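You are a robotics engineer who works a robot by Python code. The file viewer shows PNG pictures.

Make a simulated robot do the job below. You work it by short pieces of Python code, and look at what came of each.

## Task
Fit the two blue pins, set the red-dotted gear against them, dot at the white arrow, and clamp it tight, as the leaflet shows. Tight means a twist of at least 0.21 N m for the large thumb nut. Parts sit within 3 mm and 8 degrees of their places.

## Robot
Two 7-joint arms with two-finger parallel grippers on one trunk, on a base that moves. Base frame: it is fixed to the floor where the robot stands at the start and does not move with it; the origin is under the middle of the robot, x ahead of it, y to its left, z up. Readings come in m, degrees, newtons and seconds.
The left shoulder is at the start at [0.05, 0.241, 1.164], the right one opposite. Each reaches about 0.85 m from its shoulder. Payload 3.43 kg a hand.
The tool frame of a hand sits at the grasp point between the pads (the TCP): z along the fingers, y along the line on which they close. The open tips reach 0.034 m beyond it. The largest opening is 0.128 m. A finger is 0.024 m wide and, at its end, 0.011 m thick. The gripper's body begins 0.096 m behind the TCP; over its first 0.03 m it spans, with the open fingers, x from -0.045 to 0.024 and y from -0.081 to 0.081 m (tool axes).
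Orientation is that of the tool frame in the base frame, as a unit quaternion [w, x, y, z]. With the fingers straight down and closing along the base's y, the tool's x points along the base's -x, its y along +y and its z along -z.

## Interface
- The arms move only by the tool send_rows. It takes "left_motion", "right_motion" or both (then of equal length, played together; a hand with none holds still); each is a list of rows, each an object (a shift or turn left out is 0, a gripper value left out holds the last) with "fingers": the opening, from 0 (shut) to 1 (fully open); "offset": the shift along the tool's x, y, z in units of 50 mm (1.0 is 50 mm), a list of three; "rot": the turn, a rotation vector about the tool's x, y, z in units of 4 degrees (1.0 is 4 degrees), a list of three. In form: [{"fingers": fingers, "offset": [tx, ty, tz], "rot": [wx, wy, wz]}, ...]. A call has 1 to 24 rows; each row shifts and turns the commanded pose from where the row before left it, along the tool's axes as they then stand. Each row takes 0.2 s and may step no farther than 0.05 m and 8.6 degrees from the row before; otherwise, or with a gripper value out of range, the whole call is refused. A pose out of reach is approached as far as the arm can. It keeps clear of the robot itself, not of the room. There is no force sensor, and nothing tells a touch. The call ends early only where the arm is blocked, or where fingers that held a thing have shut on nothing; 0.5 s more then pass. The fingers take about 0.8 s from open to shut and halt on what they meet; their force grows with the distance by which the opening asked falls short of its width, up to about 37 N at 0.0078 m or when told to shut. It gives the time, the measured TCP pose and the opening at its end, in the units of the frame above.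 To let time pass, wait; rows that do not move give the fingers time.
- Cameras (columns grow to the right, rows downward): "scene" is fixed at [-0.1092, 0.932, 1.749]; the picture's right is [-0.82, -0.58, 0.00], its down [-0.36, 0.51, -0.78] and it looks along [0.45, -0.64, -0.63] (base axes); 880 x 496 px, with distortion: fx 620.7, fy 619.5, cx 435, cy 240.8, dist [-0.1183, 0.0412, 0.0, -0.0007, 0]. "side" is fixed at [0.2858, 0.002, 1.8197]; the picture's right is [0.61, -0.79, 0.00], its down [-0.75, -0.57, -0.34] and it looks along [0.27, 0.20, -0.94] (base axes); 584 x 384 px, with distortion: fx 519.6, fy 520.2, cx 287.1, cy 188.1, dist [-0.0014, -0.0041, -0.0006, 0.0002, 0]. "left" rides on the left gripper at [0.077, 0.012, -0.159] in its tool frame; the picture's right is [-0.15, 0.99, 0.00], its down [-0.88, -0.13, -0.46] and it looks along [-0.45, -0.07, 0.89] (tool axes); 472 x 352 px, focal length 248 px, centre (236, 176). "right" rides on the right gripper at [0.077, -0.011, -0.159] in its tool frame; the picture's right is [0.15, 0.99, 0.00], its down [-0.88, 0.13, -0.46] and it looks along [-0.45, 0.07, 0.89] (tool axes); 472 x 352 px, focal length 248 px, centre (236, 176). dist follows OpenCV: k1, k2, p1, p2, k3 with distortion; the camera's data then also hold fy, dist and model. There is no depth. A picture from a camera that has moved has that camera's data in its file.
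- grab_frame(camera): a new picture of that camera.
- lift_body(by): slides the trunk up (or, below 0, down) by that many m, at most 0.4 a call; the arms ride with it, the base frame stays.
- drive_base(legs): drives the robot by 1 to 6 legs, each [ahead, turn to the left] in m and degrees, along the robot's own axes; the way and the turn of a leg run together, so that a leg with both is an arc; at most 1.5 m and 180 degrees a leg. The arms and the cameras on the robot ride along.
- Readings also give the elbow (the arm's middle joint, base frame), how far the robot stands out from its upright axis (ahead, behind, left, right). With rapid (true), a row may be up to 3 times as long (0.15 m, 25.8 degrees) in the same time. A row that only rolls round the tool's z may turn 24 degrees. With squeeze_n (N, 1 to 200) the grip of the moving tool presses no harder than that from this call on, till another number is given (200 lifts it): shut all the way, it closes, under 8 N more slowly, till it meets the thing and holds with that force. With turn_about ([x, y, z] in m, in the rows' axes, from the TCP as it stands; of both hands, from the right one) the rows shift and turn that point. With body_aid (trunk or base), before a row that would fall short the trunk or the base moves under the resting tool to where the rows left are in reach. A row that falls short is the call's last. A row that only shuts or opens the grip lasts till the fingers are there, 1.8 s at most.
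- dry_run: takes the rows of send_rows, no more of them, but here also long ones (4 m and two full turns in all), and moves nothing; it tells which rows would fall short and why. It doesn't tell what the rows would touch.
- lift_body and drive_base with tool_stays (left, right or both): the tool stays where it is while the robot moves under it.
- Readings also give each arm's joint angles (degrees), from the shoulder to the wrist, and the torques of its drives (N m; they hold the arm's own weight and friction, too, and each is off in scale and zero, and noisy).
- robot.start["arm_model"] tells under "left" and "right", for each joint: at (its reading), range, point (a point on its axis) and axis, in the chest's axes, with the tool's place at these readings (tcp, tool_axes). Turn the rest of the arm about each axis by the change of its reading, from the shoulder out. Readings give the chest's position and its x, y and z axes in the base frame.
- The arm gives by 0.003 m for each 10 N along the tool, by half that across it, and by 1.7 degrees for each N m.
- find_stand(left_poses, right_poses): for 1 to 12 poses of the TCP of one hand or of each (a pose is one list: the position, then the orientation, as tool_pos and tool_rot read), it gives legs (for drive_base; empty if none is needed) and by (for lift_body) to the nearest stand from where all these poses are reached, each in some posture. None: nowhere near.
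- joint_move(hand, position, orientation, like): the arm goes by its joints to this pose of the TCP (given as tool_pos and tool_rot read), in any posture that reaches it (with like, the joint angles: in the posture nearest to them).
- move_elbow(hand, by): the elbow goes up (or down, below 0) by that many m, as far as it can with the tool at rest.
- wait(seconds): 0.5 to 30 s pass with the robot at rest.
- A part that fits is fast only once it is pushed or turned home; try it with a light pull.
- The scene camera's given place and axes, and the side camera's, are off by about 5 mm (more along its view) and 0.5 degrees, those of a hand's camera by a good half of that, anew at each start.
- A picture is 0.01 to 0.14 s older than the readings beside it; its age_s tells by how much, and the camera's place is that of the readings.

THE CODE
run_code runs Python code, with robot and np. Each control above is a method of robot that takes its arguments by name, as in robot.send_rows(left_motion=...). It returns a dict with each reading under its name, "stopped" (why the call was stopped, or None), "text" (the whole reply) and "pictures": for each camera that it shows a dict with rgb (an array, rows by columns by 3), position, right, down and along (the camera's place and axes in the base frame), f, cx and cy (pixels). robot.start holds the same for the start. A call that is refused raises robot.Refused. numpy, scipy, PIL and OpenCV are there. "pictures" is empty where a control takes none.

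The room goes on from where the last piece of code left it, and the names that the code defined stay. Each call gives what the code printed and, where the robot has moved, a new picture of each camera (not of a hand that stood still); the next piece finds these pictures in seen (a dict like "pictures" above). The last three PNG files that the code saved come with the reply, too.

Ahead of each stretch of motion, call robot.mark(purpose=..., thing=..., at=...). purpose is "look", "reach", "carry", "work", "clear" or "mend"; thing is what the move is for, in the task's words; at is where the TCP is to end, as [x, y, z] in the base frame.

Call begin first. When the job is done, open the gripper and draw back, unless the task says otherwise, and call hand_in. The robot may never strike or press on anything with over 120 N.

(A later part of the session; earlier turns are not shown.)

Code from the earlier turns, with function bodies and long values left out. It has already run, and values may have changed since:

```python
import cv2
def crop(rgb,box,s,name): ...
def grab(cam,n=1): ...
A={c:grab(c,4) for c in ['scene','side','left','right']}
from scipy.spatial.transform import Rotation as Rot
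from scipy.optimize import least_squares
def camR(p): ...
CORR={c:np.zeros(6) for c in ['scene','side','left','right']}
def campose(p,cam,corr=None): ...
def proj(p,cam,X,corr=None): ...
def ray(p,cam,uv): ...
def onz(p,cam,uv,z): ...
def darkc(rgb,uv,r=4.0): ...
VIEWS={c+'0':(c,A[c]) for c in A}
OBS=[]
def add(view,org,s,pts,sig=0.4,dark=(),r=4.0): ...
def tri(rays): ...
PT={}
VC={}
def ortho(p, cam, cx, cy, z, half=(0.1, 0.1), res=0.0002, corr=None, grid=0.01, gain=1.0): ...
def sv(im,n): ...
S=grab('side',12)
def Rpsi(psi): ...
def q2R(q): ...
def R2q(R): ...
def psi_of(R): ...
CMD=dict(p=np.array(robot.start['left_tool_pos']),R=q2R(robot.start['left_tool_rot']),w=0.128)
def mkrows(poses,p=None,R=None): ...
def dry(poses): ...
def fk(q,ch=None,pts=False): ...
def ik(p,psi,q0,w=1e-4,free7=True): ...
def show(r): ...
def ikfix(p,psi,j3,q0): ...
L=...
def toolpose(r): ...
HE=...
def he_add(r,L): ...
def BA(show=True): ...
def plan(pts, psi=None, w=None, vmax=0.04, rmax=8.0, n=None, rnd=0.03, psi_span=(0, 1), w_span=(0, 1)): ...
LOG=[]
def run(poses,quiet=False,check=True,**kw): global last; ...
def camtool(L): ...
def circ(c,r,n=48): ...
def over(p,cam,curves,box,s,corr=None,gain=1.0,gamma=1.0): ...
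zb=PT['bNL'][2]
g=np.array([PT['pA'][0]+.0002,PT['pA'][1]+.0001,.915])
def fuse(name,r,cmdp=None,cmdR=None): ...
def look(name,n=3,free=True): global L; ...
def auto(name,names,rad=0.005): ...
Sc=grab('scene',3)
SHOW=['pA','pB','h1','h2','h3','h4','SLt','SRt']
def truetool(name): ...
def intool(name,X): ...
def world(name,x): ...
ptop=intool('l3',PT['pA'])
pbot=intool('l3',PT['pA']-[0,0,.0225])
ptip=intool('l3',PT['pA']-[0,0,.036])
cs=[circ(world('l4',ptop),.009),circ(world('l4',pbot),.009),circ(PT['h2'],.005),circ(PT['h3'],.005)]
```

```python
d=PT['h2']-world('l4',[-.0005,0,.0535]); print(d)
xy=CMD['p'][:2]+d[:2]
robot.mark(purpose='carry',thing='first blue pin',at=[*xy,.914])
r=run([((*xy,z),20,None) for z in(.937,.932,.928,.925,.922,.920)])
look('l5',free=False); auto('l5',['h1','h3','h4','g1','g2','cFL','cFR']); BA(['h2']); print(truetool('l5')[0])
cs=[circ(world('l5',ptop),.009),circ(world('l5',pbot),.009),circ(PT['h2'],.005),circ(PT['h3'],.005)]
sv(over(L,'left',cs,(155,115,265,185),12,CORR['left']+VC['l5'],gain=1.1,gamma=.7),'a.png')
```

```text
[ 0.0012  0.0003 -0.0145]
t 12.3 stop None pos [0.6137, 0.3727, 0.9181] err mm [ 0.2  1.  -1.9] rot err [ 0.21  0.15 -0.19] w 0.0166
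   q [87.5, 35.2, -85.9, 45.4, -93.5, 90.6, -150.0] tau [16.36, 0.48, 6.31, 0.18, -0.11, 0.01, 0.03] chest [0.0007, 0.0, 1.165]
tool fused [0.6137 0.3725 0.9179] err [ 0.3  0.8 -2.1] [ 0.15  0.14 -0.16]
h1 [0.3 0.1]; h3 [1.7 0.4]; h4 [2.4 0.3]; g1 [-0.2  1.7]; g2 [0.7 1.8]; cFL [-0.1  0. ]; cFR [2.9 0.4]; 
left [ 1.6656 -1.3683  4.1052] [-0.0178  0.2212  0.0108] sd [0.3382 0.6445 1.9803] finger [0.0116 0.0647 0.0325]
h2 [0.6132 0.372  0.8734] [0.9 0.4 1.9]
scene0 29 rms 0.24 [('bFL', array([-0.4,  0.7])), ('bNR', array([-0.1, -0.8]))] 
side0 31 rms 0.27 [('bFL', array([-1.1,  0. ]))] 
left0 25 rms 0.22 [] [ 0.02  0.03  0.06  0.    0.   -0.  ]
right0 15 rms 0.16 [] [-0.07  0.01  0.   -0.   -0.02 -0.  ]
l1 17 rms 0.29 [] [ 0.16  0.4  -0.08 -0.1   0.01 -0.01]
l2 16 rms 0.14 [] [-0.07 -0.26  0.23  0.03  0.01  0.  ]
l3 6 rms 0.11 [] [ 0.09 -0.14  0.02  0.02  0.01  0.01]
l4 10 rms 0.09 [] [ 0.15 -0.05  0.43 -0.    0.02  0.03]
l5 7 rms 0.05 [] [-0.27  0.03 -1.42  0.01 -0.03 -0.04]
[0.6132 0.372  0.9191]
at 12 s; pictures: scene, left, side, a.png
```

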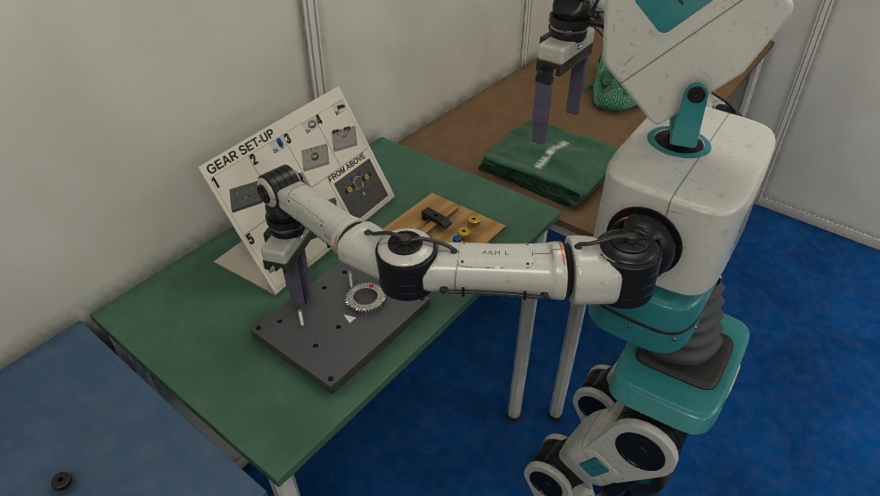

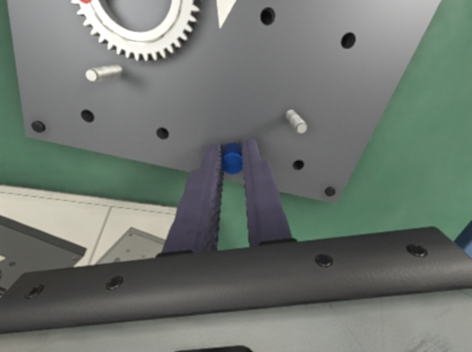

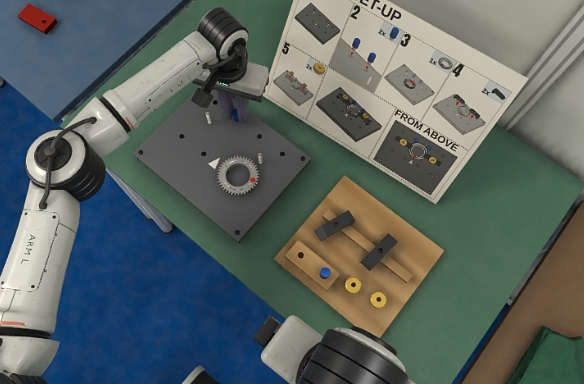

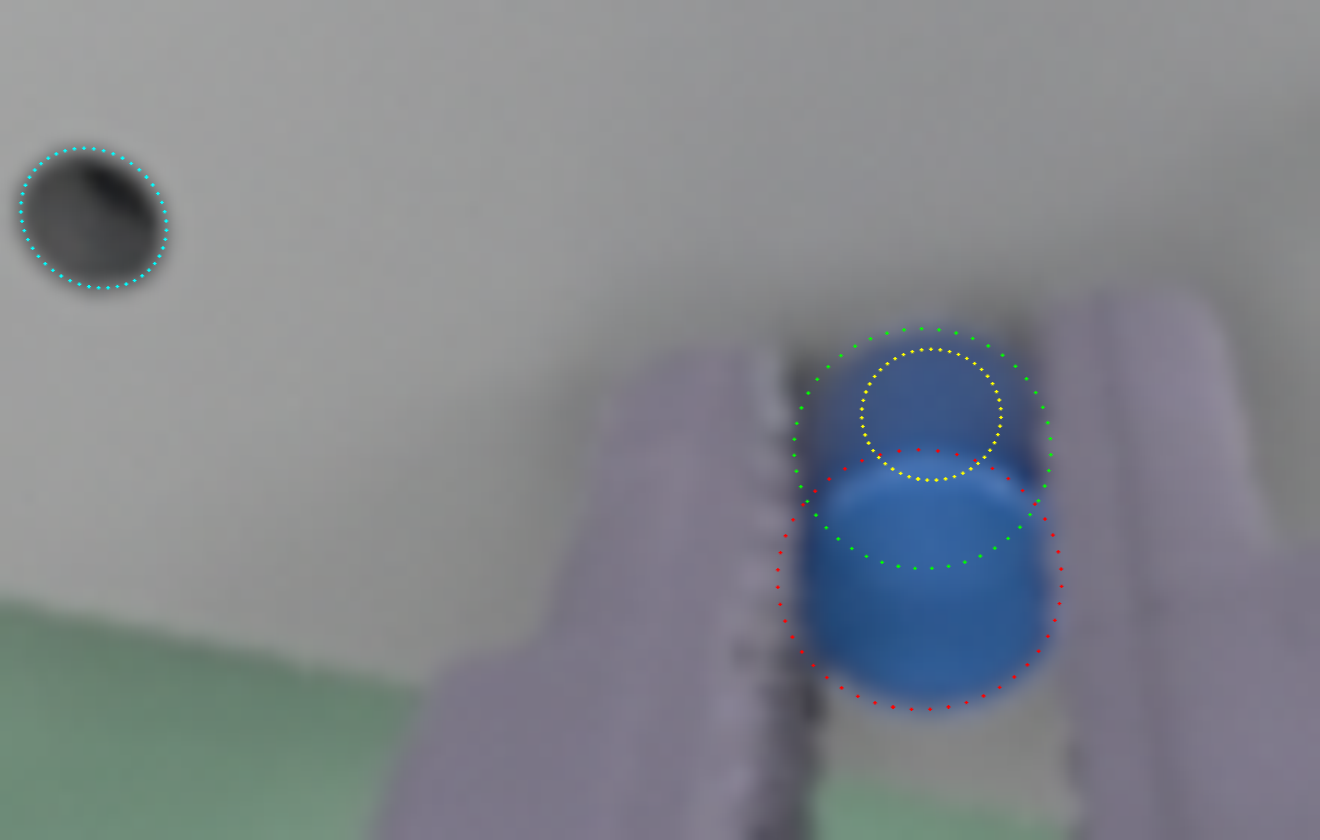

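```python
def loc(name,names,rad=0.005,keep=False):
    cam,p=VIEWS[name]; U=[];X=[]
    for n in names:
        uv=proj(p,cam,PT[n]); rp=np.linalg.norm(proj(p,cam,circ(PT[n],rad))-uv,axis=1).max()
        try: uv2=darkc(p['rgb'],darkc(p['rgb'],uv,rp+2.5),rp+1.5)
        except Exception as e: continue
        if np.linalg.norm(uv2-uv)<6:
            U.append(uv2);X.append(PT[n])
            if keep: OBS.append((name,n,uv2,.15))
    U=np.array(U);X=np.array(X)
    f=lambda v: np.r_[((proj(p,cam,X,CORR[cam]+v)-U)/.12).ravel(),v/np.array([.001]*3+[np.radians(.08)]*3)]
    s=least_squares(f,np.zeros(6),x_scale=.001,loss='soft_l1',f_scale=2); VC[name]=s.x
    t,R=truetool(name); print('loc',len(U),'rms %.2f'%(np.sqrt((s.fun[:-6]**2).mean())*.12),'tool',t,'-cmd',((t-CMD['p'])*1000).round(1),np.degrees(Rot.from_matrix(R@CMD['R'].T).as_rotvec()).round(2)); return t
robot.mark(purpose='work',thing='first blue pin',at=[*xy,.913])
r=run([((*xy,z),20,None) for z in(.917,.914,.911,.909)])
PH=['h1','h3','h4','g1','g2','cFL','cFR']
look('l6',free=False); loc('l6',PH)
cs=[circ(world('l6',ptop),.009),circ(world('l6',pbot),.009),circ(PT['h2'],.009),circ(PT['h3'],.005)]
sv(over(L,'left',cs,(155,115,265,185),12,CORR['left']+VC['l6'],gain=1.1,gamma=.7),'a.png')
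```

```text
t 13.4 stop None pos [0.6136, 0.3723, 0.9155] err mm [0.1 0.6 6.5] rot err [ 0.09  0.13 -0.08] w 0.0166
   q [86.8, 34.8, -85.9, 44.5, -93.5, 90.0, -150.5] tau [11.04, -0.29, 3.86, -0.25, -0.38, -0.92, 0.04] chest [-0.0013, -0.0009, 1.1653]
tool fused [0.6136 0.3727 0.9149] err [0.1 1.  5.9] [ 0.09  0.12 -0.05]
loc 7 rms 0.03 tool [0.6132 0.3723 0.9141] -cmd [-0.3  0.6  5.1] [ 0.1   0.12 -0.1 ]
at 13 s; pictures: scene, left, side, a.png
```

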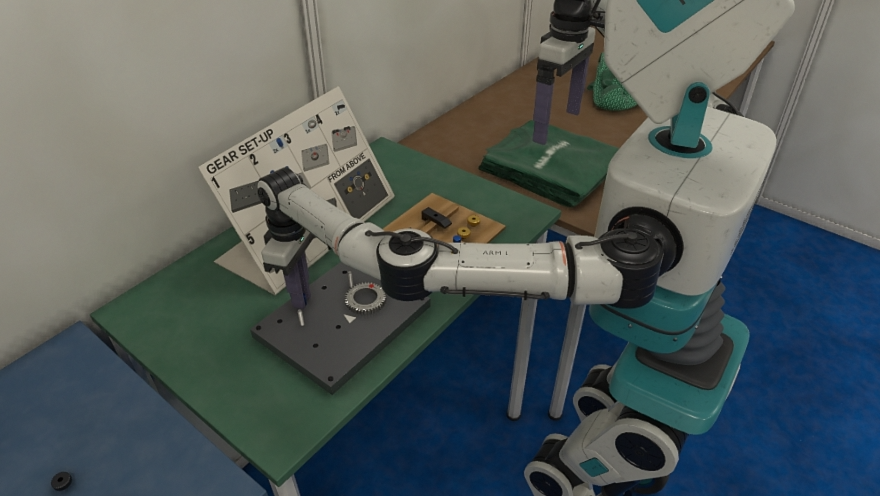

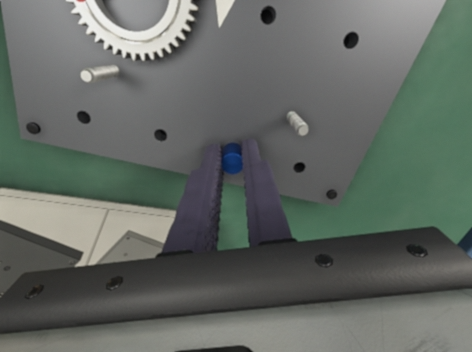

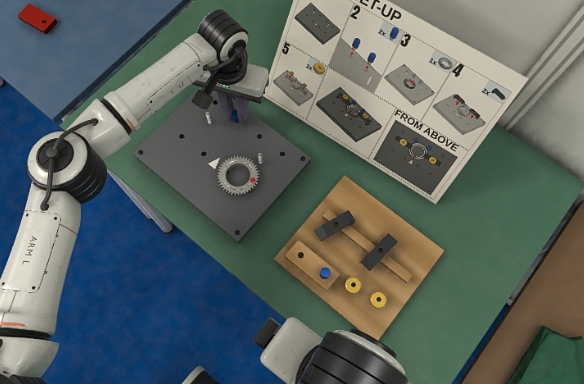

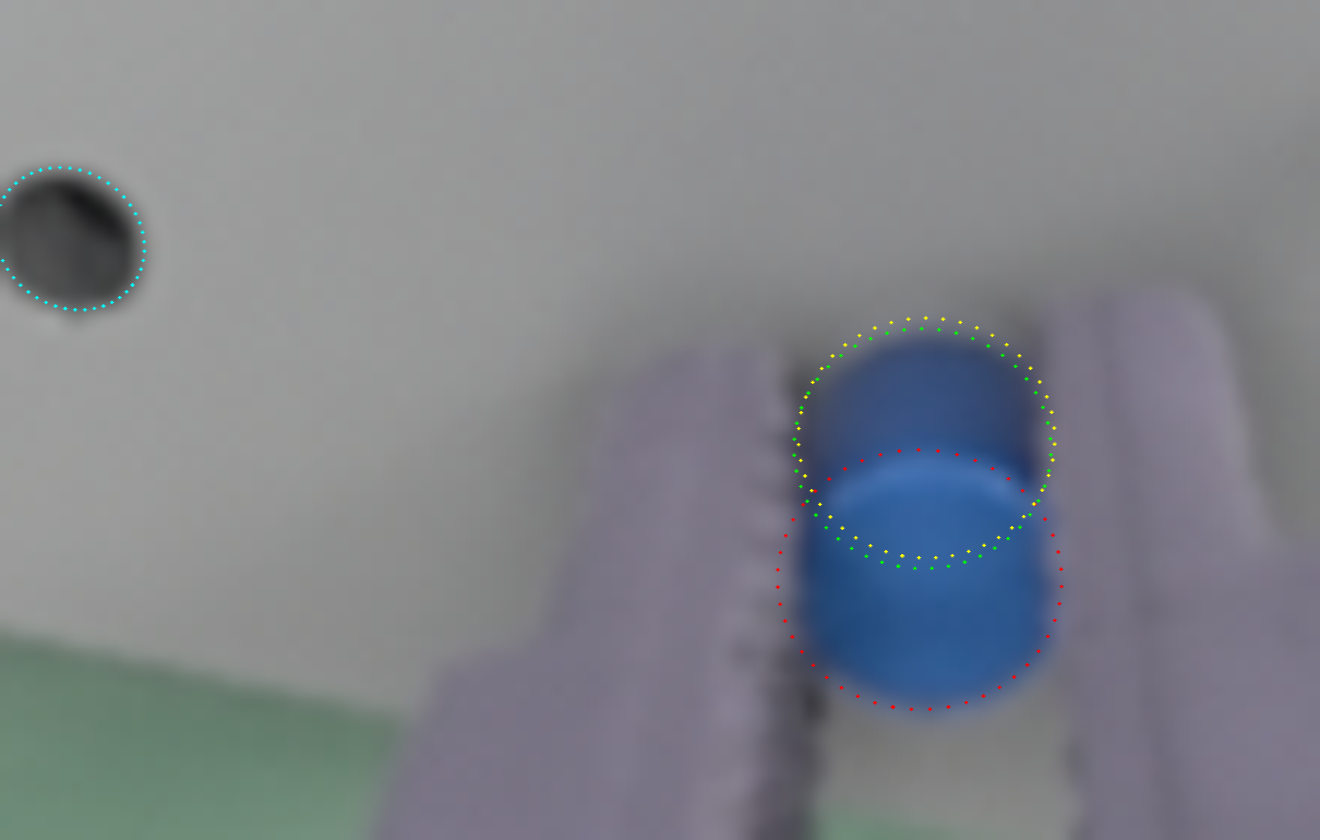

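```python
r=run([((*xy,z),20,None) for z in(.906,.9035)])
look('l7',free=False); loc('l7',PH)
cs=[circ(world('l7',ptop),.009),circ(world('l7',pbot),.009),circ(PT['h2'],.009),circ(PT['h3'],.005)]
sv(over(L,'left',cs,(155,115,265,185),12,CORR['left']+VC['l7'],gain=1.1,gamma=.7),'a.png')
```

```text
t 14.0 stop None pos [0.6135, 0.3722, 0.9155] err mm [ 0.   0.5 12. ] rot err [ 0.25 -0.07 -0.08] w 0.0166
   q [86.8, 34.9, -85.9, 44.7, -93.6, 89.8, -150.4] tau [6.68, -0.86, 1.76, 0.41, 0.31, -0.81, 0.03] chest [-0.0011, -0.0006, 1.1648]
tool fused [0.6133 0.3724 0.9154] err [-0.1  0.7 11.9] [ 0.18 -0.12 -0.03]
loc 7 rms 0.05 tool [0.613  0.3722 0.9141] -cmd [-0.5  0.5 10.6] [ 0.19 -0.11 -0.06]
at 14 s; pictures: scene, side, a.png
```

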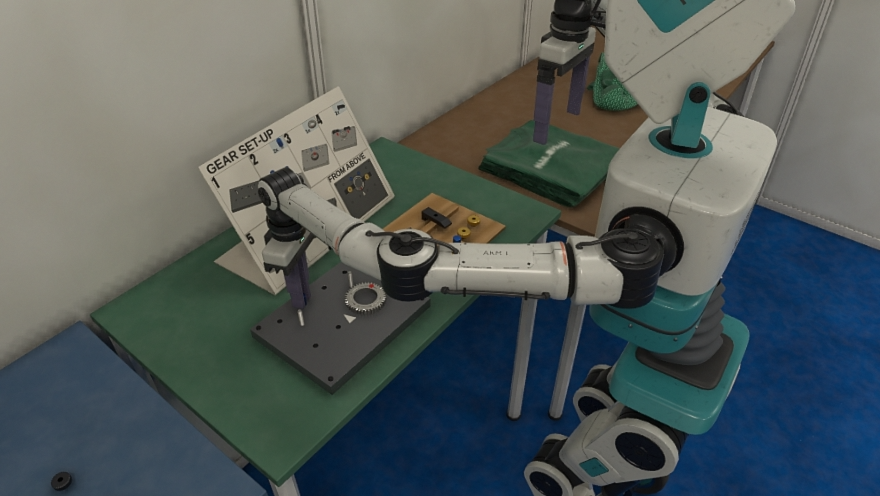

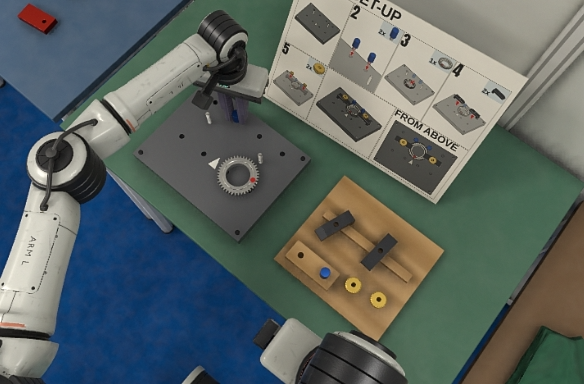

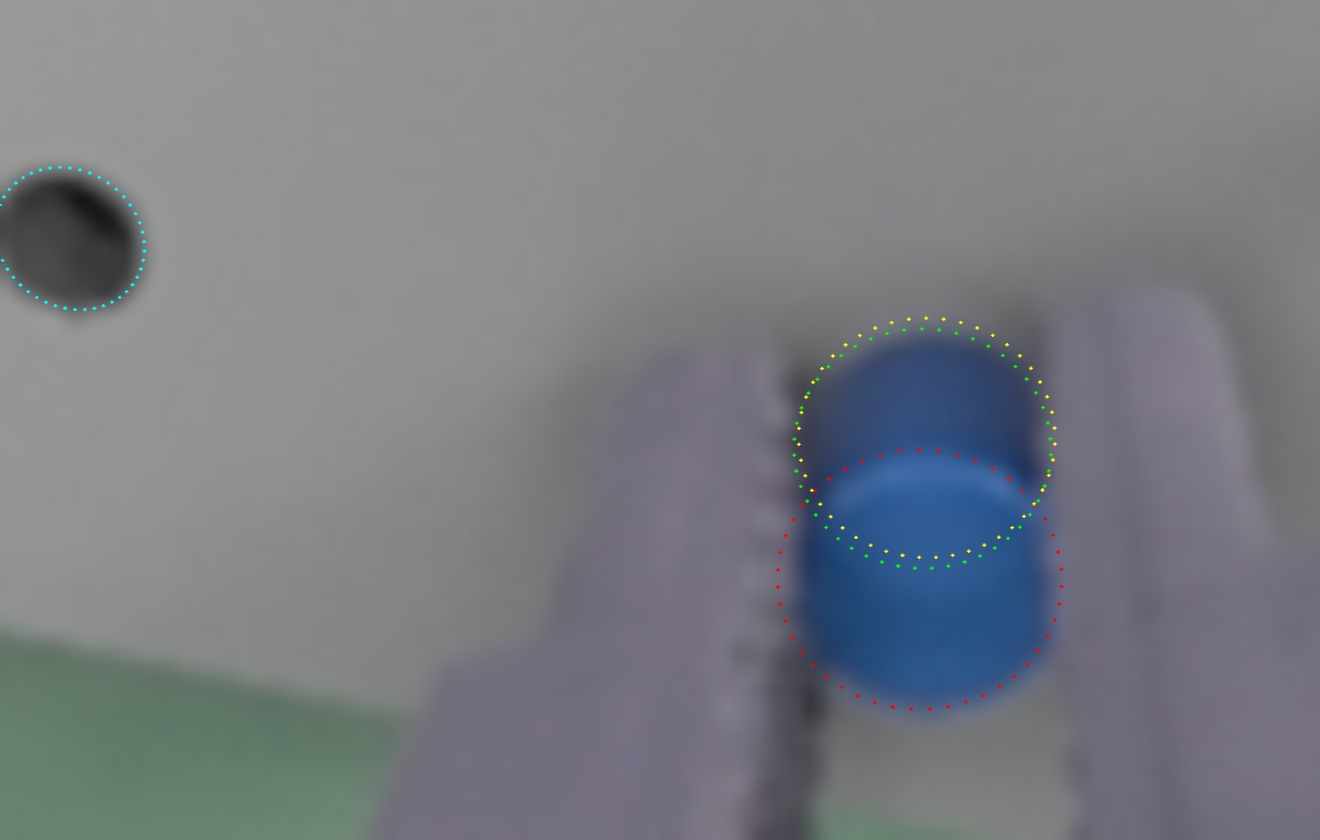

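```python
r=run([((*xy,z),20,None) for z in(.910,.915,.917)])
look('l8',free=False); loc('l8',PH)
```

```text
t 15.1 stop None pos [0.6142, 0.3711, 0.9173] err mm [ 0.7 -0.6  0.3] rot err [ 0.05  0.36 -0.19] w 0.0166
   q [87.2, 34.9, -85.8, 44.7, -93.4, 90.5, -150.5] tau [17.96, 0.69, 6.55, 0.08, -0.67, -0.24, 0.01] chest [-0.0002, -0.0001, 1.1645]
tool fused [0.614  0.3718 0.9173] err [0.5 0.1 0.3] [-0.01  0.36 -0.12]
loc 7 rms 0.04 tool [0.6134 0.3723 0.9162] -cmd [-0.1  0.6 -0.8] [ 0.01  0.37 -0.14]
at 15 s; pictures: scene, side
```

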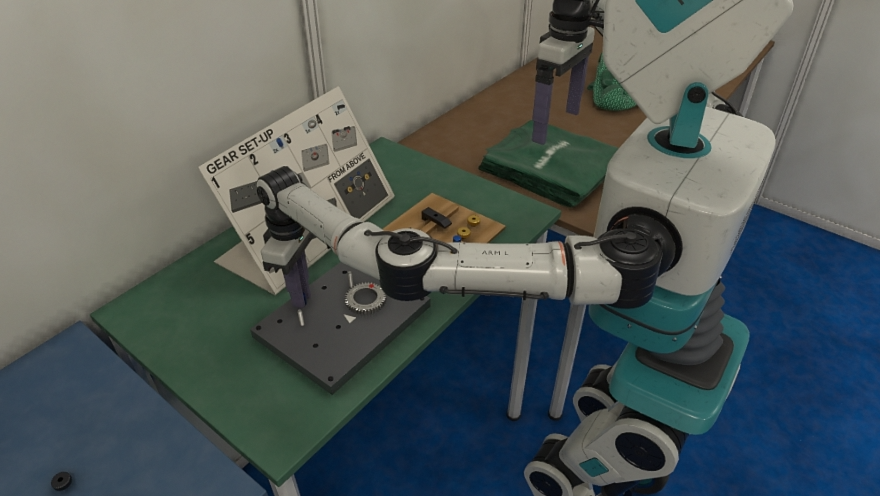

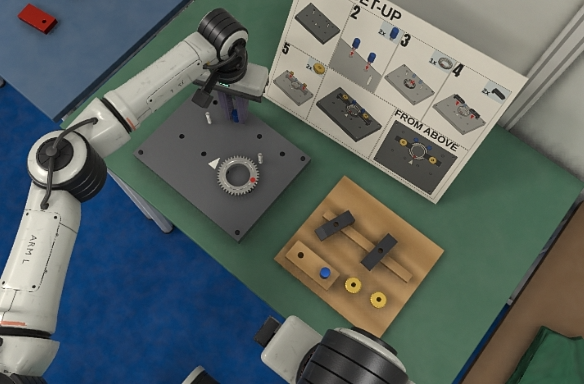

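```python
import io,contextlib
def probe(names,tag='tmp'):
    with contextlib.redirect_stdout(io.StringIO()):
        look(tag,n=1,free=False); t=loc(tag,names)
    return t
def pinrow(Lq):
    a=np.asarray(Lq['rgb'],float)[165:182,229:236].mean(1); b=a[:,2]-a[:,0]; b=(b-b[-3:].mean())/(b[:4].mean()-b[-3:].mean())
    i=np.where(b<.5)[0][0]; return 165+i-.5+(b[i-1]-.5)/(b[i-1]-b[i])
print([round(pinrow(VIEWS[k][1]),2) for k in('l5','l6','l7','l8')])
robot.mark(purpose='work',thing='first blue pin',at=[*xy,.914])
for zs in [(.923,.929,.931,.929,.924,.920),(.918,),(.9165,),(.915,),(.9135,),(.911,),(.906,.900,.895)]:
    r=run([((*xy,z),20,None) for z in zs],quiet=True); t=probe(PH)
    print(zs[-1],t,((t-CMD['p'])*1000).round(1),r['left_joint torques'],round(pinrow(L),2))
    if t[2]>.922: break
```

```text
[np.float64(173.94), np.float64(174.04), np.float64(174.03), np.float64(174.01)]
0.92 [0.6143 0.3717 0.9279] [0.8 0.  7.9] [7.63, 0.14, 2.07, 1.03, 0.25, 0.16, 0.09] 173.83
at 16 s; pictures: scene, left, side
```

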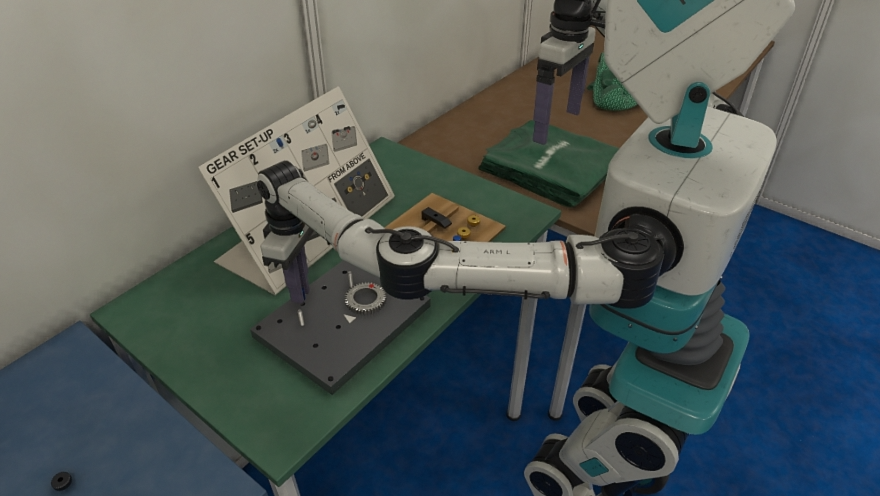

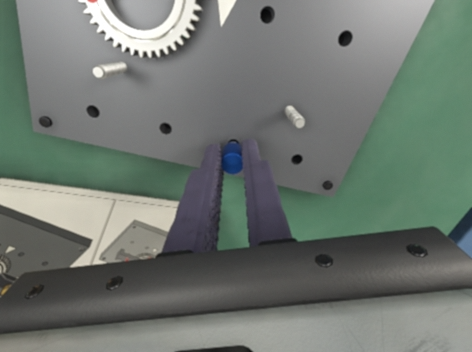

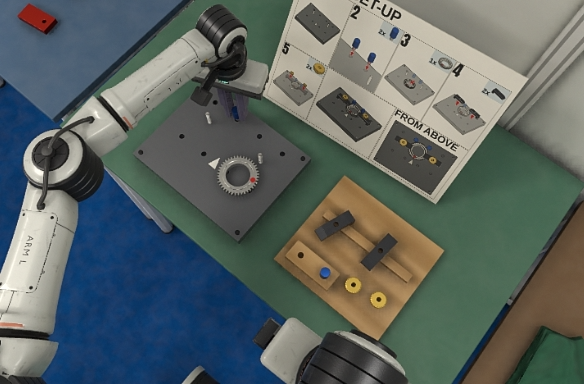

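```python
robot.mark(purpose='mend',thing='first blue pin',at=[.6131,.3722,.914])
goal=np.array([.6129,.3721])
xy=xy+np.array([-.0010,.0002])
r=run([((*(xy+[.0007,0]),.926),20,None),((*xy,.930),20,None)],quiet=True); t=probe(PH); print(t,r['left_joint torques'])
e=goal-t[:2]; print(e*1000)
if np.linalg.norm(e)>.0004: xy=xy+e*.8
robot.mark(purpose='work',thing='first blue pin',at=[*xy,.914])
for zs in [(.929,.927,.924),(.921,.918),(.9165,),(.915,),(.9135,),(.911,),(.906,.900,.895)]:
    r=run([((*xy,z),20,None) for z in zs],quiet=True); t=probe(PH)
    print(zs[-1],t,((t-CMD['p'])*1000).round(1),r['left_joint torques'],round(pinrow(L),2))
    if t[2]>.926: break
```

```text
[0.6121 0.3729 0.9296] [16.67, -0.05, 6.46, 0.36, 0.0, 0.12, -0.01]
[ 0.8468 -0.7993]
0.924 [0.6129 0.3716 0.9231] [-0.2  0.3 -0.9] [16.46, 0.65, 6.43, 0.75, -0.1, 0.01, 0.08] 173.78
0.918 [0.6132 0.3723 0.9172] [ 0.1  1.  -0.8] [16.57, 0.09, 6.54, 0.15, -0.14, 0.0, -0.01] 174.0
0.9165 [0.6132 0.3722 0.9161] [ 0.   0.9 -0.4] [16.17, 0.66, 6.15, 0.65, -0.16, -0.04, 0.05] 174.03
0.915 [0.6132 0.3722 0.9149] [-0.   0.9 -0.1] [16.12, 0.33, 6.31, 0.29, -0.13, -0.04, 0.05] 174.06
0.9135 [0.6131 0.3722 0.9141] [-0.   1.   0.6] [15.79, 0.28, 6.23, 0.31, -0.08, -0.11, 0.0] 174.02
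0.911 [0.6131 0.3722 0.9141] [-0.1  1.   3.1] [13.28, -0.03, 5.0, 0.25, -0.04, -0.2, 0.05] 174.04
0.895 [0.6128 0.3723 0.9135] [-0.4  1.  18.5] [-1.14, -0.83, -2.05, 1.15, 0.8, -0.4, 0.07] 174.67
at 21 s; pictures: scene, left, side
```

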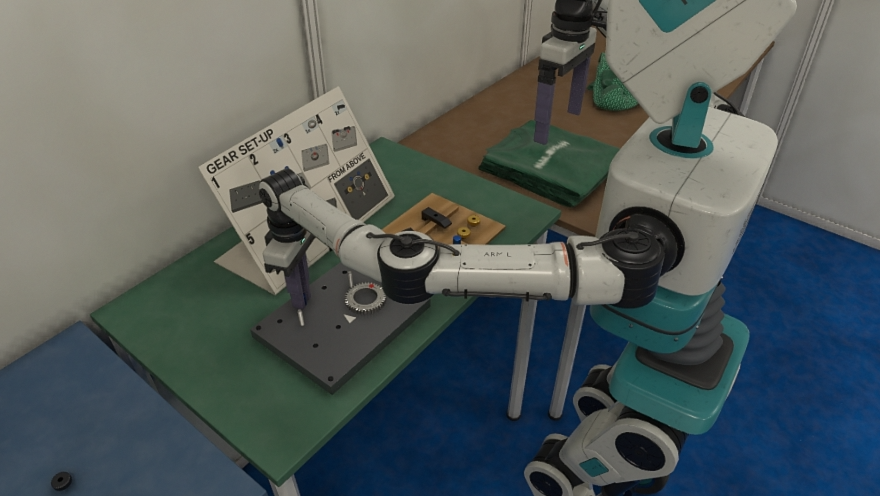

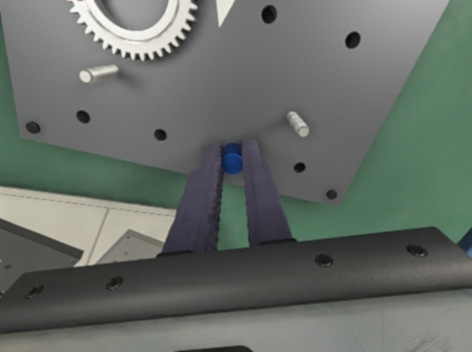

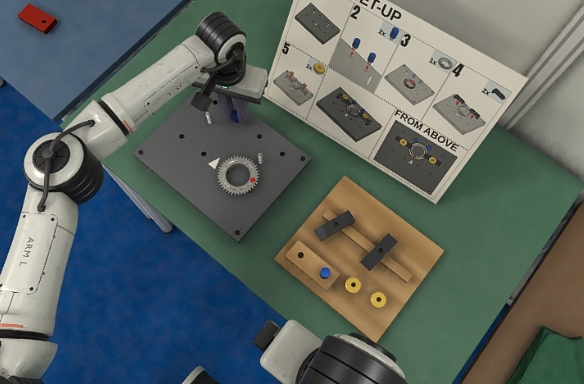

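```python
r=run([((*xy,z),20,None) for z in (.903,.911,.9155)],quiet=True); t=probe(PH)
print(t,((t-CMD['p'])*1000).round(1),r['left_joint torques'],round(pinrow(L),2))
```

```text
[0.6133 0.3724 0.9144] [ 0.2  1.1 -1.1] [16.47, 0.44, 6.65, 0.53, -0.11, 0.01, 0.04] 174.75
at 22 s; pictures: scene, side
```

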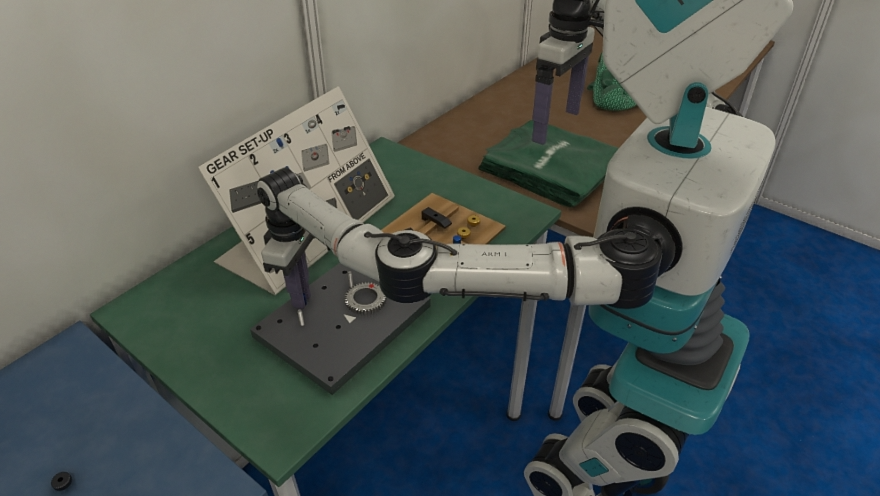

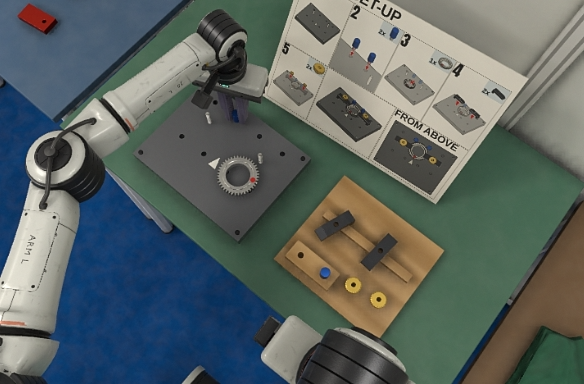

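```python
r=run([((*xy,.9128),20,None)],quiet=True)
robot.mark(purpose='clear',thing='first blue pin',at=[*xy,.97])
r=run([((*xy,.9128),20,0.032)],quiet=True)
g=np.array([.4631,.0451,.915])
robot.mark(purpose='reach',thing='second blue pin',at=g.tolist())
r=run(plan([(*xy,.98),(*g[:2],.98),g],rnd=0.035,vmax=0.04))
look('m1'); loc('m1',['n1','n2','sB','sA'],keep=True); print(intool('m1',PT['pB']))
cs=[circ(PT[n],.009) for n in('pB',)]+[circ((*PT[n][:2],zb),.005) for n in('pA',)]
sv(over(L,'left',cs,(180,115,320,195),9,CORR['left']+VC['m1'],gain=1.2),'a.png')
```

```text
t 26.9 stop None pos [0.463, 0.0455, 0.914] err mm [-0.1  0.4 -1. ] rot err [-0.09 -0.13 -0.08] w 0.0313
   q [86.5, 19.0, -87.9, 90.8, -93.3, 90.9, -88.3] tau [13.95, 0.53, 8.95, 0.62, -0.16, -0.08, 0.04] chest [-0.0002, -0.0008, 1.1643]
tool fused [0.4632 0.0456 0.9143] err [ 0.1  0.5 -0.7] [-0.04 -0.08 -0.01]
loc 3 rms 0.10 tool [0.4624 0.0448 0.9139] -cmd [-0.7 -0.3 -1.1] [-0.18 -0.01  0.19]
[-0.0009 -0.0002  0.017 ]
at 27 s; pictures: scene, left, side, a.png
```

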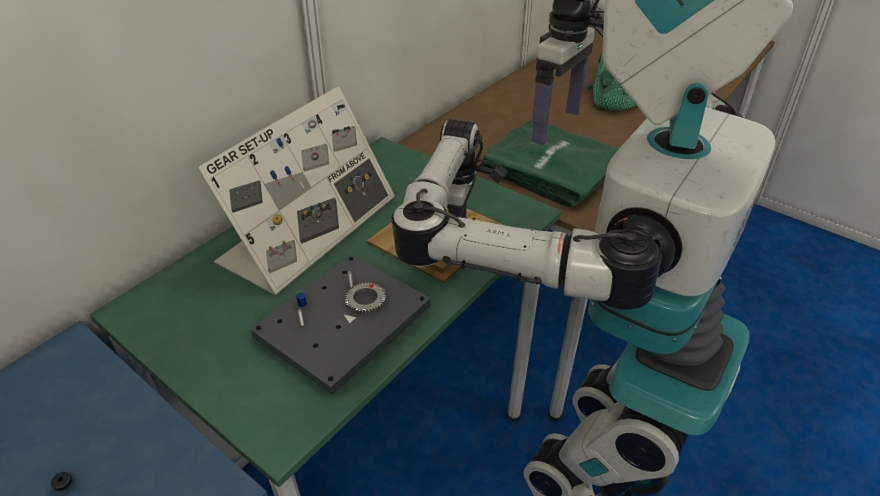

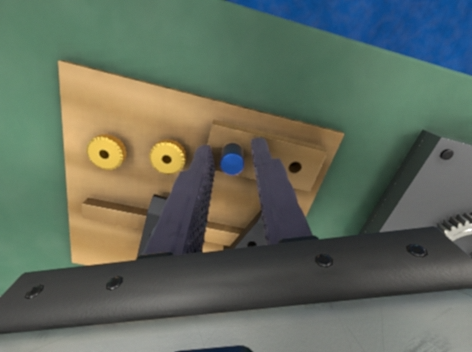

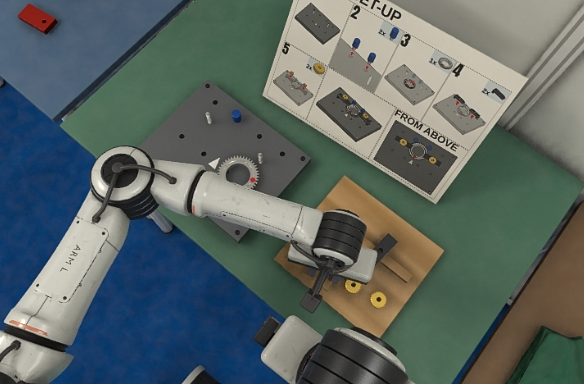

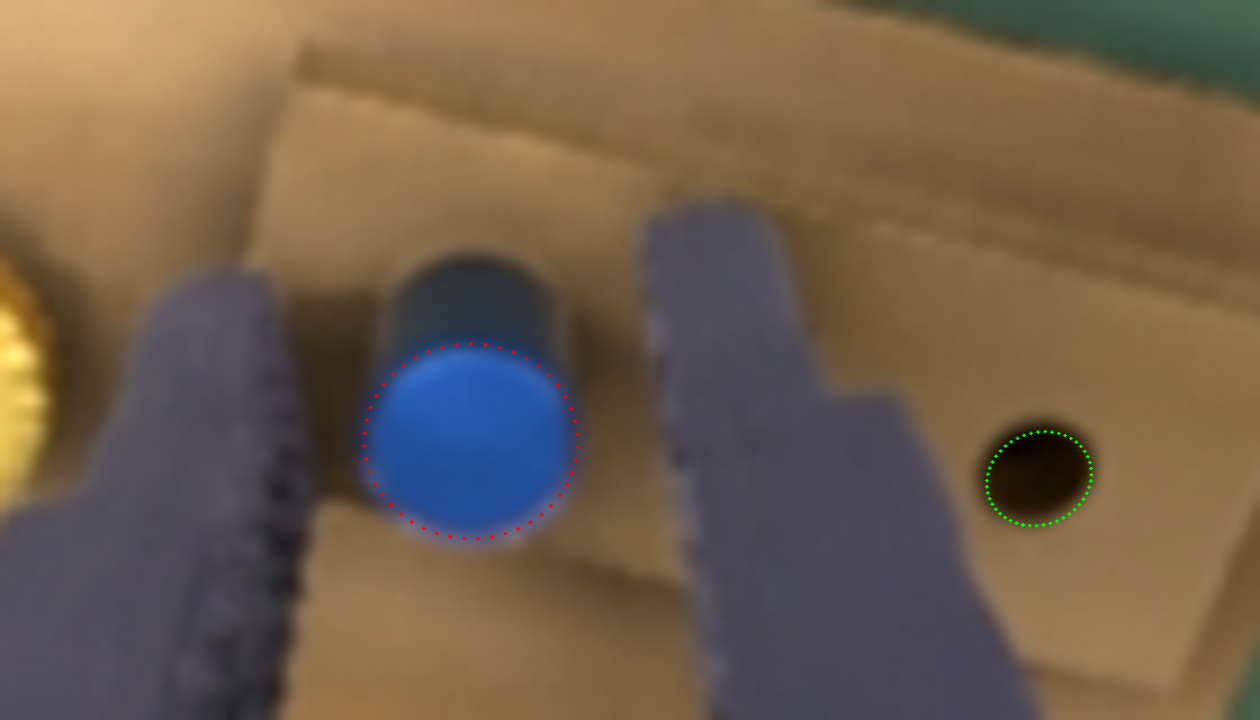

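```python
r=run([(g,20,0.0)],quiet=True)
xy=PT['h3'][:2]+[-.0003,0]
robot.mark(purpose='carry',thing='second blue pin',at=[*xy,.9135])
r=run(plan([(*g[:2],.975),(*xy,.99),(*xy,.933)],rnd=0.03,vmax=0.04))
PH2=['h1','h4','g1','g2','cFL','cFR']
look('m2'); loc('m2',PH2,keep=True); print(pinrow(L))
cs=[circ(world('m2',[-.0006,0,.017]),.009),circ(world('m2',[-.0006,0,.040]),.009),circ(PT['h3'],.005),circ(PT['h2'],.009),circ(PT['h2']+[0,0,.023],.009)]
sv(over(L,'left',cs,(205,115,325,190),11,CORR['left']+VC['m2'],gain=1.1,gamma=.7),'a.png')
```

```text
t 30.4 stop None pos [0.613, 0.3133, 0.9338] err mm [3.  1.1 0.8] rot err [ 0.02 -0.11 -0.08] w 0.0166
   q [88.4, 32.8, -85.1, 52.1, -93.6, 92.3, -141.0] tau [16.31, 0.54, 7.15, 0.82, -0.05, -0.06, 0.09] chest [-0.0001, -0.0007, 1.1643]
tool fused [0.6115 0.313  0.9334] err [1.5 0.7 0.4] [-0.   -0.08 -0.04]
loc 6 rms 0.09 tool [0.6119 0.3138 0.9327] -cmd [ 1.9  1.5 -0.3] [ 0.02 -0.13 -0.03]
174.87870159453303
at 30 s; pictures: scene, left, side, a.png
```

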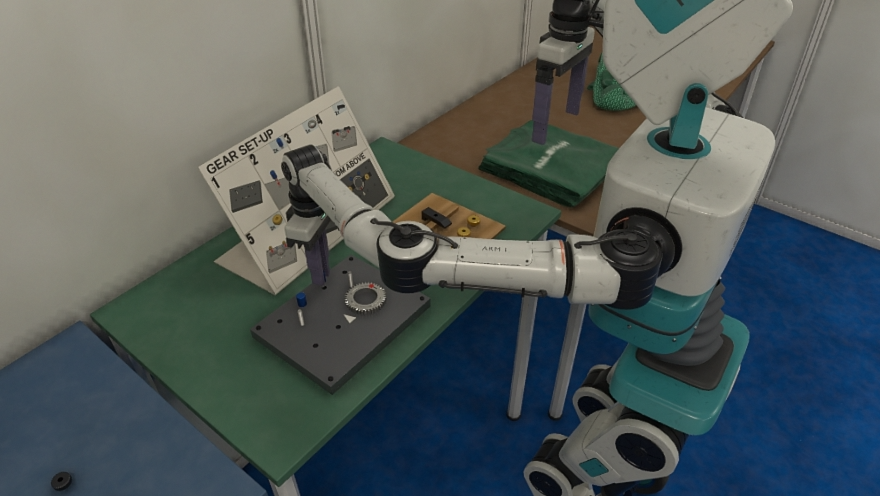

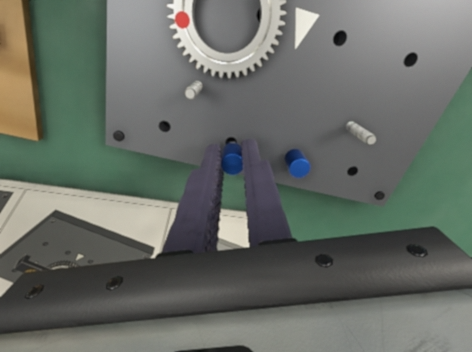

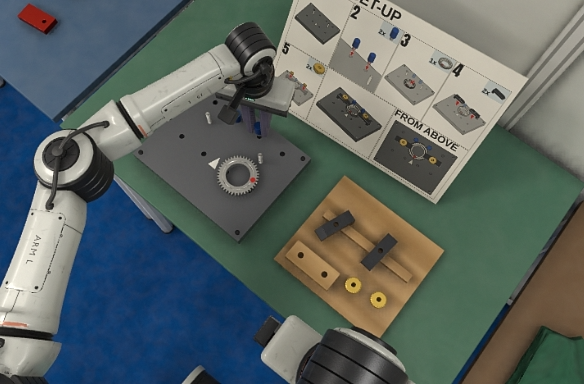

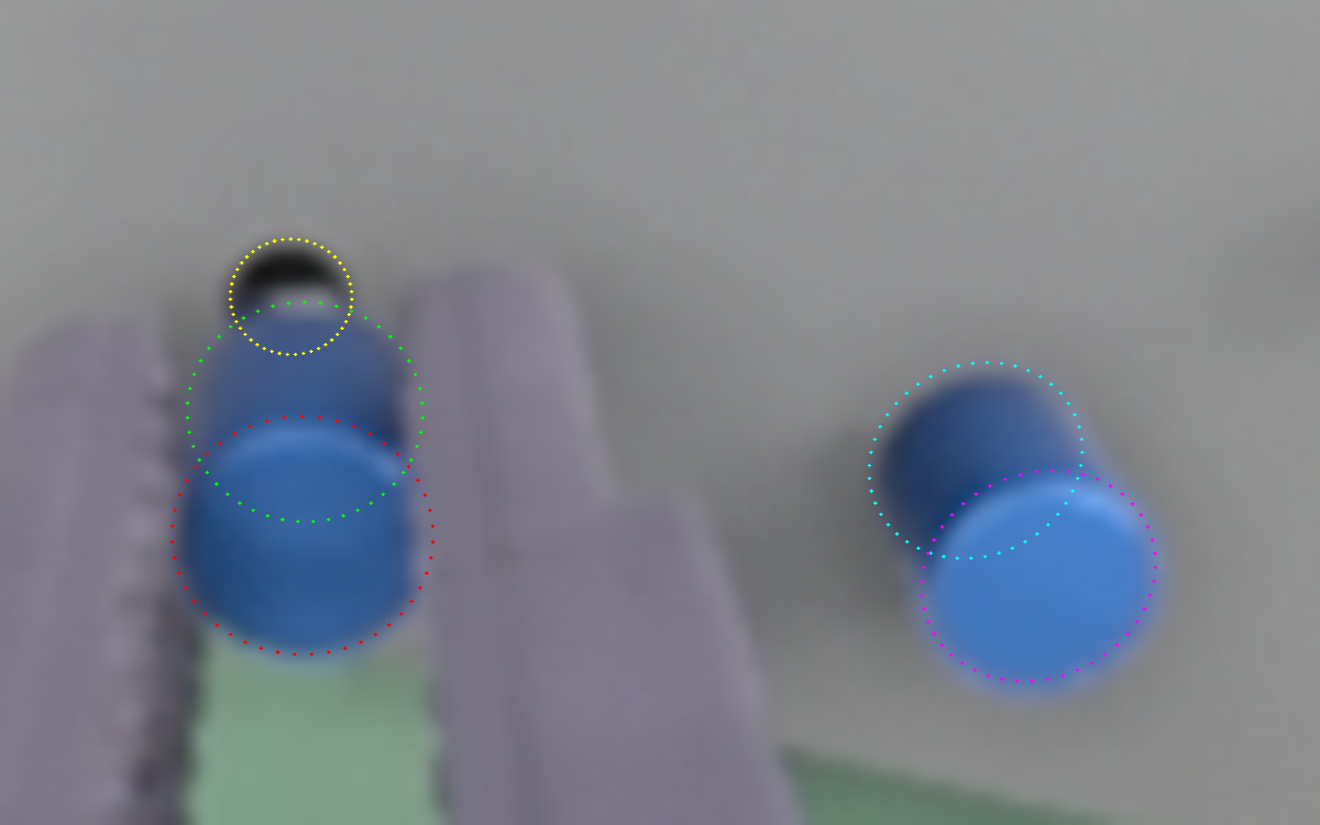

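```python
goal=PT['h3'][:2]+[-.0004,0]
def servo(goal,zs,names,t,gain=.7,tol=.0005):
    xy=CMD['p'][:2].copy()
    for z in zs:
        e=goal-t[:2]
        if np.linalg.norm(e)<tol: break
        xy=xy+gain*e
        r=run([((*xy,z),CMD['psi'],None)],quiet=True); t=probe(names); print('servo',t,'left',((goal-t[:2])*1000).round(1),r['left_joint torques'][0])
    return xy,t
xy,t=servo(goal,[.931,.930,.9295],PH2,truetool('m2')[0])
robot.mark(purpose='work',thing='second blue pin',at=[*xy,.9135])
if np.linalg.norm(goal-t[:2])<.0008:
  for zs in [(.928,.926,.924),(.920,.915,.910,.905)]:
    r=run([((*xy,z),20,None) for z in zs],quiet=True); t=probe(PH2)
    print(zs[-1],t,((t-CMD['p'])*1000).round(1),r['left_joint torques'],round(pinrow(L),2))
    if t[2]>.926: break
```

```text
servo [0.6094 0.3118 0.9304] left [0.6 0.4] 16.24
servo [0.6094 0.3121 0.9303] left [0.6 0.2] 15.89
servo [0.6094 0.3121 0.9289] left [0.5 0.1] 16.16
0.924 [0.6095 0.312  0.9229] [ 0.1  0.4 -1.1] [15.84, 0.49, 7.08, 0.61, -0.1, -0.04, 0.03] 174.68
0.905 [0.6094 0.3121 0.9136] [0.  0.5 8.6] [7.72, -0.73, 2.39, 0.3, 0.06, -0.64, 0.06] 174.89
at 34 s; pictures: scene, left, side
```

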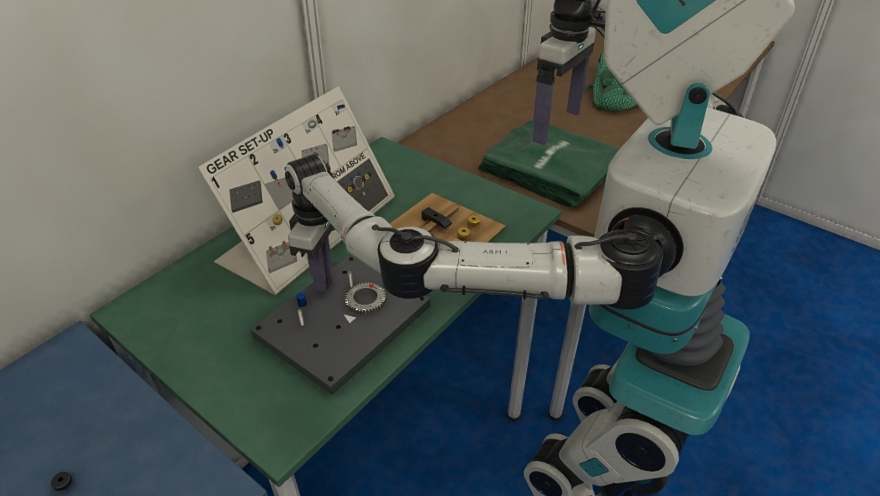

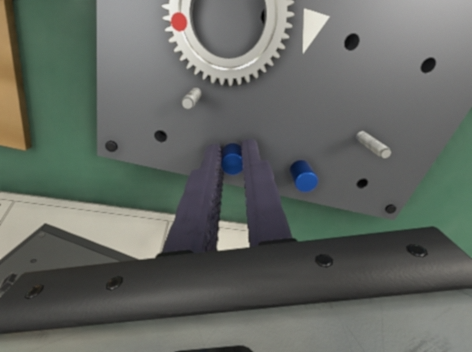

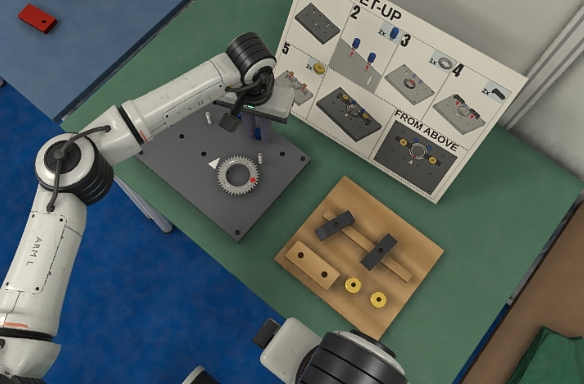

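```python
look('m3',free=False); loc('m3',PH2)
def vc(n): return CORR['left']+VC[n]
def redc(p,cam,X,corr=None,r=12):
    uv=proj(p,cam,X,corr); x0,y0=max(int(uv[0]-r),0),max(int(uv[1]-r),0); a=np.asarray(p['rgb'],float)[y0:y0+2*r,x0:x0+2*r]
    w=a[...,0]-a[...,1]; w=np.clip(w-.3*w.max(),0,None); yy,xx=np.mgrid[:a.shape[0],:a.shape[1]]+.5
    return np.array([x0+(w*xx).sum()/w.sum(),y0+(w*yy).sum()/w.sum()])
OBS.append(('m2','dot',redc(VIEWS['m2'][1],'left',PT['dot'],vc('m2')),.2))
BA(['dot','h2','h3','SLt','SRt','aT','aL','aR','n1','n2','sA','sB'])
loc('m3',PH2)
zg=PT['dot'][2]
ims=[ortho(VIEWS[n][1],'left',.515,.289,zg,(.06,.06),.0002,vc(n)) for n in('m3','l2')]+[ortho(S,'side',.515,.289,zg,(.06,.06),.0002,gain=1.3),ortho(A['scene'],'scene',.515,.289,zg,(.06,.06),.0002,gain=1.5)]
for im in ims:
    cv2.circle(im,(300,300),int(.042/.0002),(0,255,0),1); cv2.circle(im,(300,300),int(.0235/.0002),(0,255,0),1)
sv(np.vstack([np.hstack(ims[:2]),np.hstack(ims[2:])]),'a.png')
```

```text
tool fused [0.6094 0.3118 0.9139] err [-0.   0.2  8.9] [-0.09 -0.27 -0.03]
loc 6 rms 0.07 tool [0.6094 0.3121 0.9136] -cmd [-0.   0.5  8.6] [-0.03 -0.31  0.03]
left [ 1.6694 -1.4008  4.1133] [-0.0363  0.2251  0.0002] sd [0.332  0.6425 1.9698] finger [0.0116 0.0647 0.0324]
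SLt [0.5742 0.4115 0.9118] [0.9 0.4 2. ]
SRt [0.5685 0.2755 0.9118] [0.9 0.4 1.9]
aL [0.5018 0.3567 0.874 ] [0.9 0.5 1.9]
aR [0.5013 0.3371 0.8739] [1.  0.6 1.9]
aT [0.5271 0.3458 0.874 ] [0.9 0.4 1.9]
dot [0.5259 0.2611 0.8862] [0.8 0.3 1.9]
h2 [0.613  0.3718 0.8739] [0.9 0.4 1.9]
h3 [0.6102 0.3121 0.8739] [0.8 0.4 1.9]
n1 [ 0.48   -0.0083  0.8757] [0.9 0.4 2. ]
n2 [ 0.4859 -0.0599  0.8757] [0.9 0.5 2. ]
sA [0.5518 0.0823 0.8833] [1.  0.4 2.1]
sB [ 0.5604 -0.0123  0.8822] [1.1 0.6 2.1]
scene0 29 rms 0.24 [('bFL', array([-0.4,  0.7])), ('bNR', array([-0.1, -0.8]))] 
side0 31 rms 0.27 [('bFL', array([-1.1,  0. ]))] 
left0 25 rms 0.23 [] [-0.    0.06  0.13 -0.   -0.   -0.  ]
right0 15 rms 0.17 [] [-0.06  0.02  0.01 -0.01 -0.02 -0.  ]
l1 17 rms 0.31 [('sA', array([0.1, 0.9]))] [ 0.16  0.4  -0.04 -0.11  0.02 -0.01]
l2 16 rms 0.14 [] [-0.02 -0.18  0.2   0.02  0.02  0.  ]
l3 6 rms 0.11 [] [ 0.15 -0.03 -0.03  0.01  0.02  0.02]
l4 10 rms 0.09 [] [ 0.05 -0.05  0.11  0.01  0.    0.03]
l5 7 rms 0.05 [] [-0.4   0.03 -1.79  0.02 -0.04 -0.03]
m1 3 rms 0.05 [] [-0.23 -0.34 -0.12  0.06 -0.04 -0.02]
m2 7 rms 0.06 [] [ 0.39  0.11  0.43 -0.04  0.04  0.  ]
loc 6 rms 0.05 tool [0.6093 0.3119 0.914 ] -cmd [-0.1  0.3  9. ] [-0.03 -0.29  0.03]
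at 34 s; pictures: a.png
```

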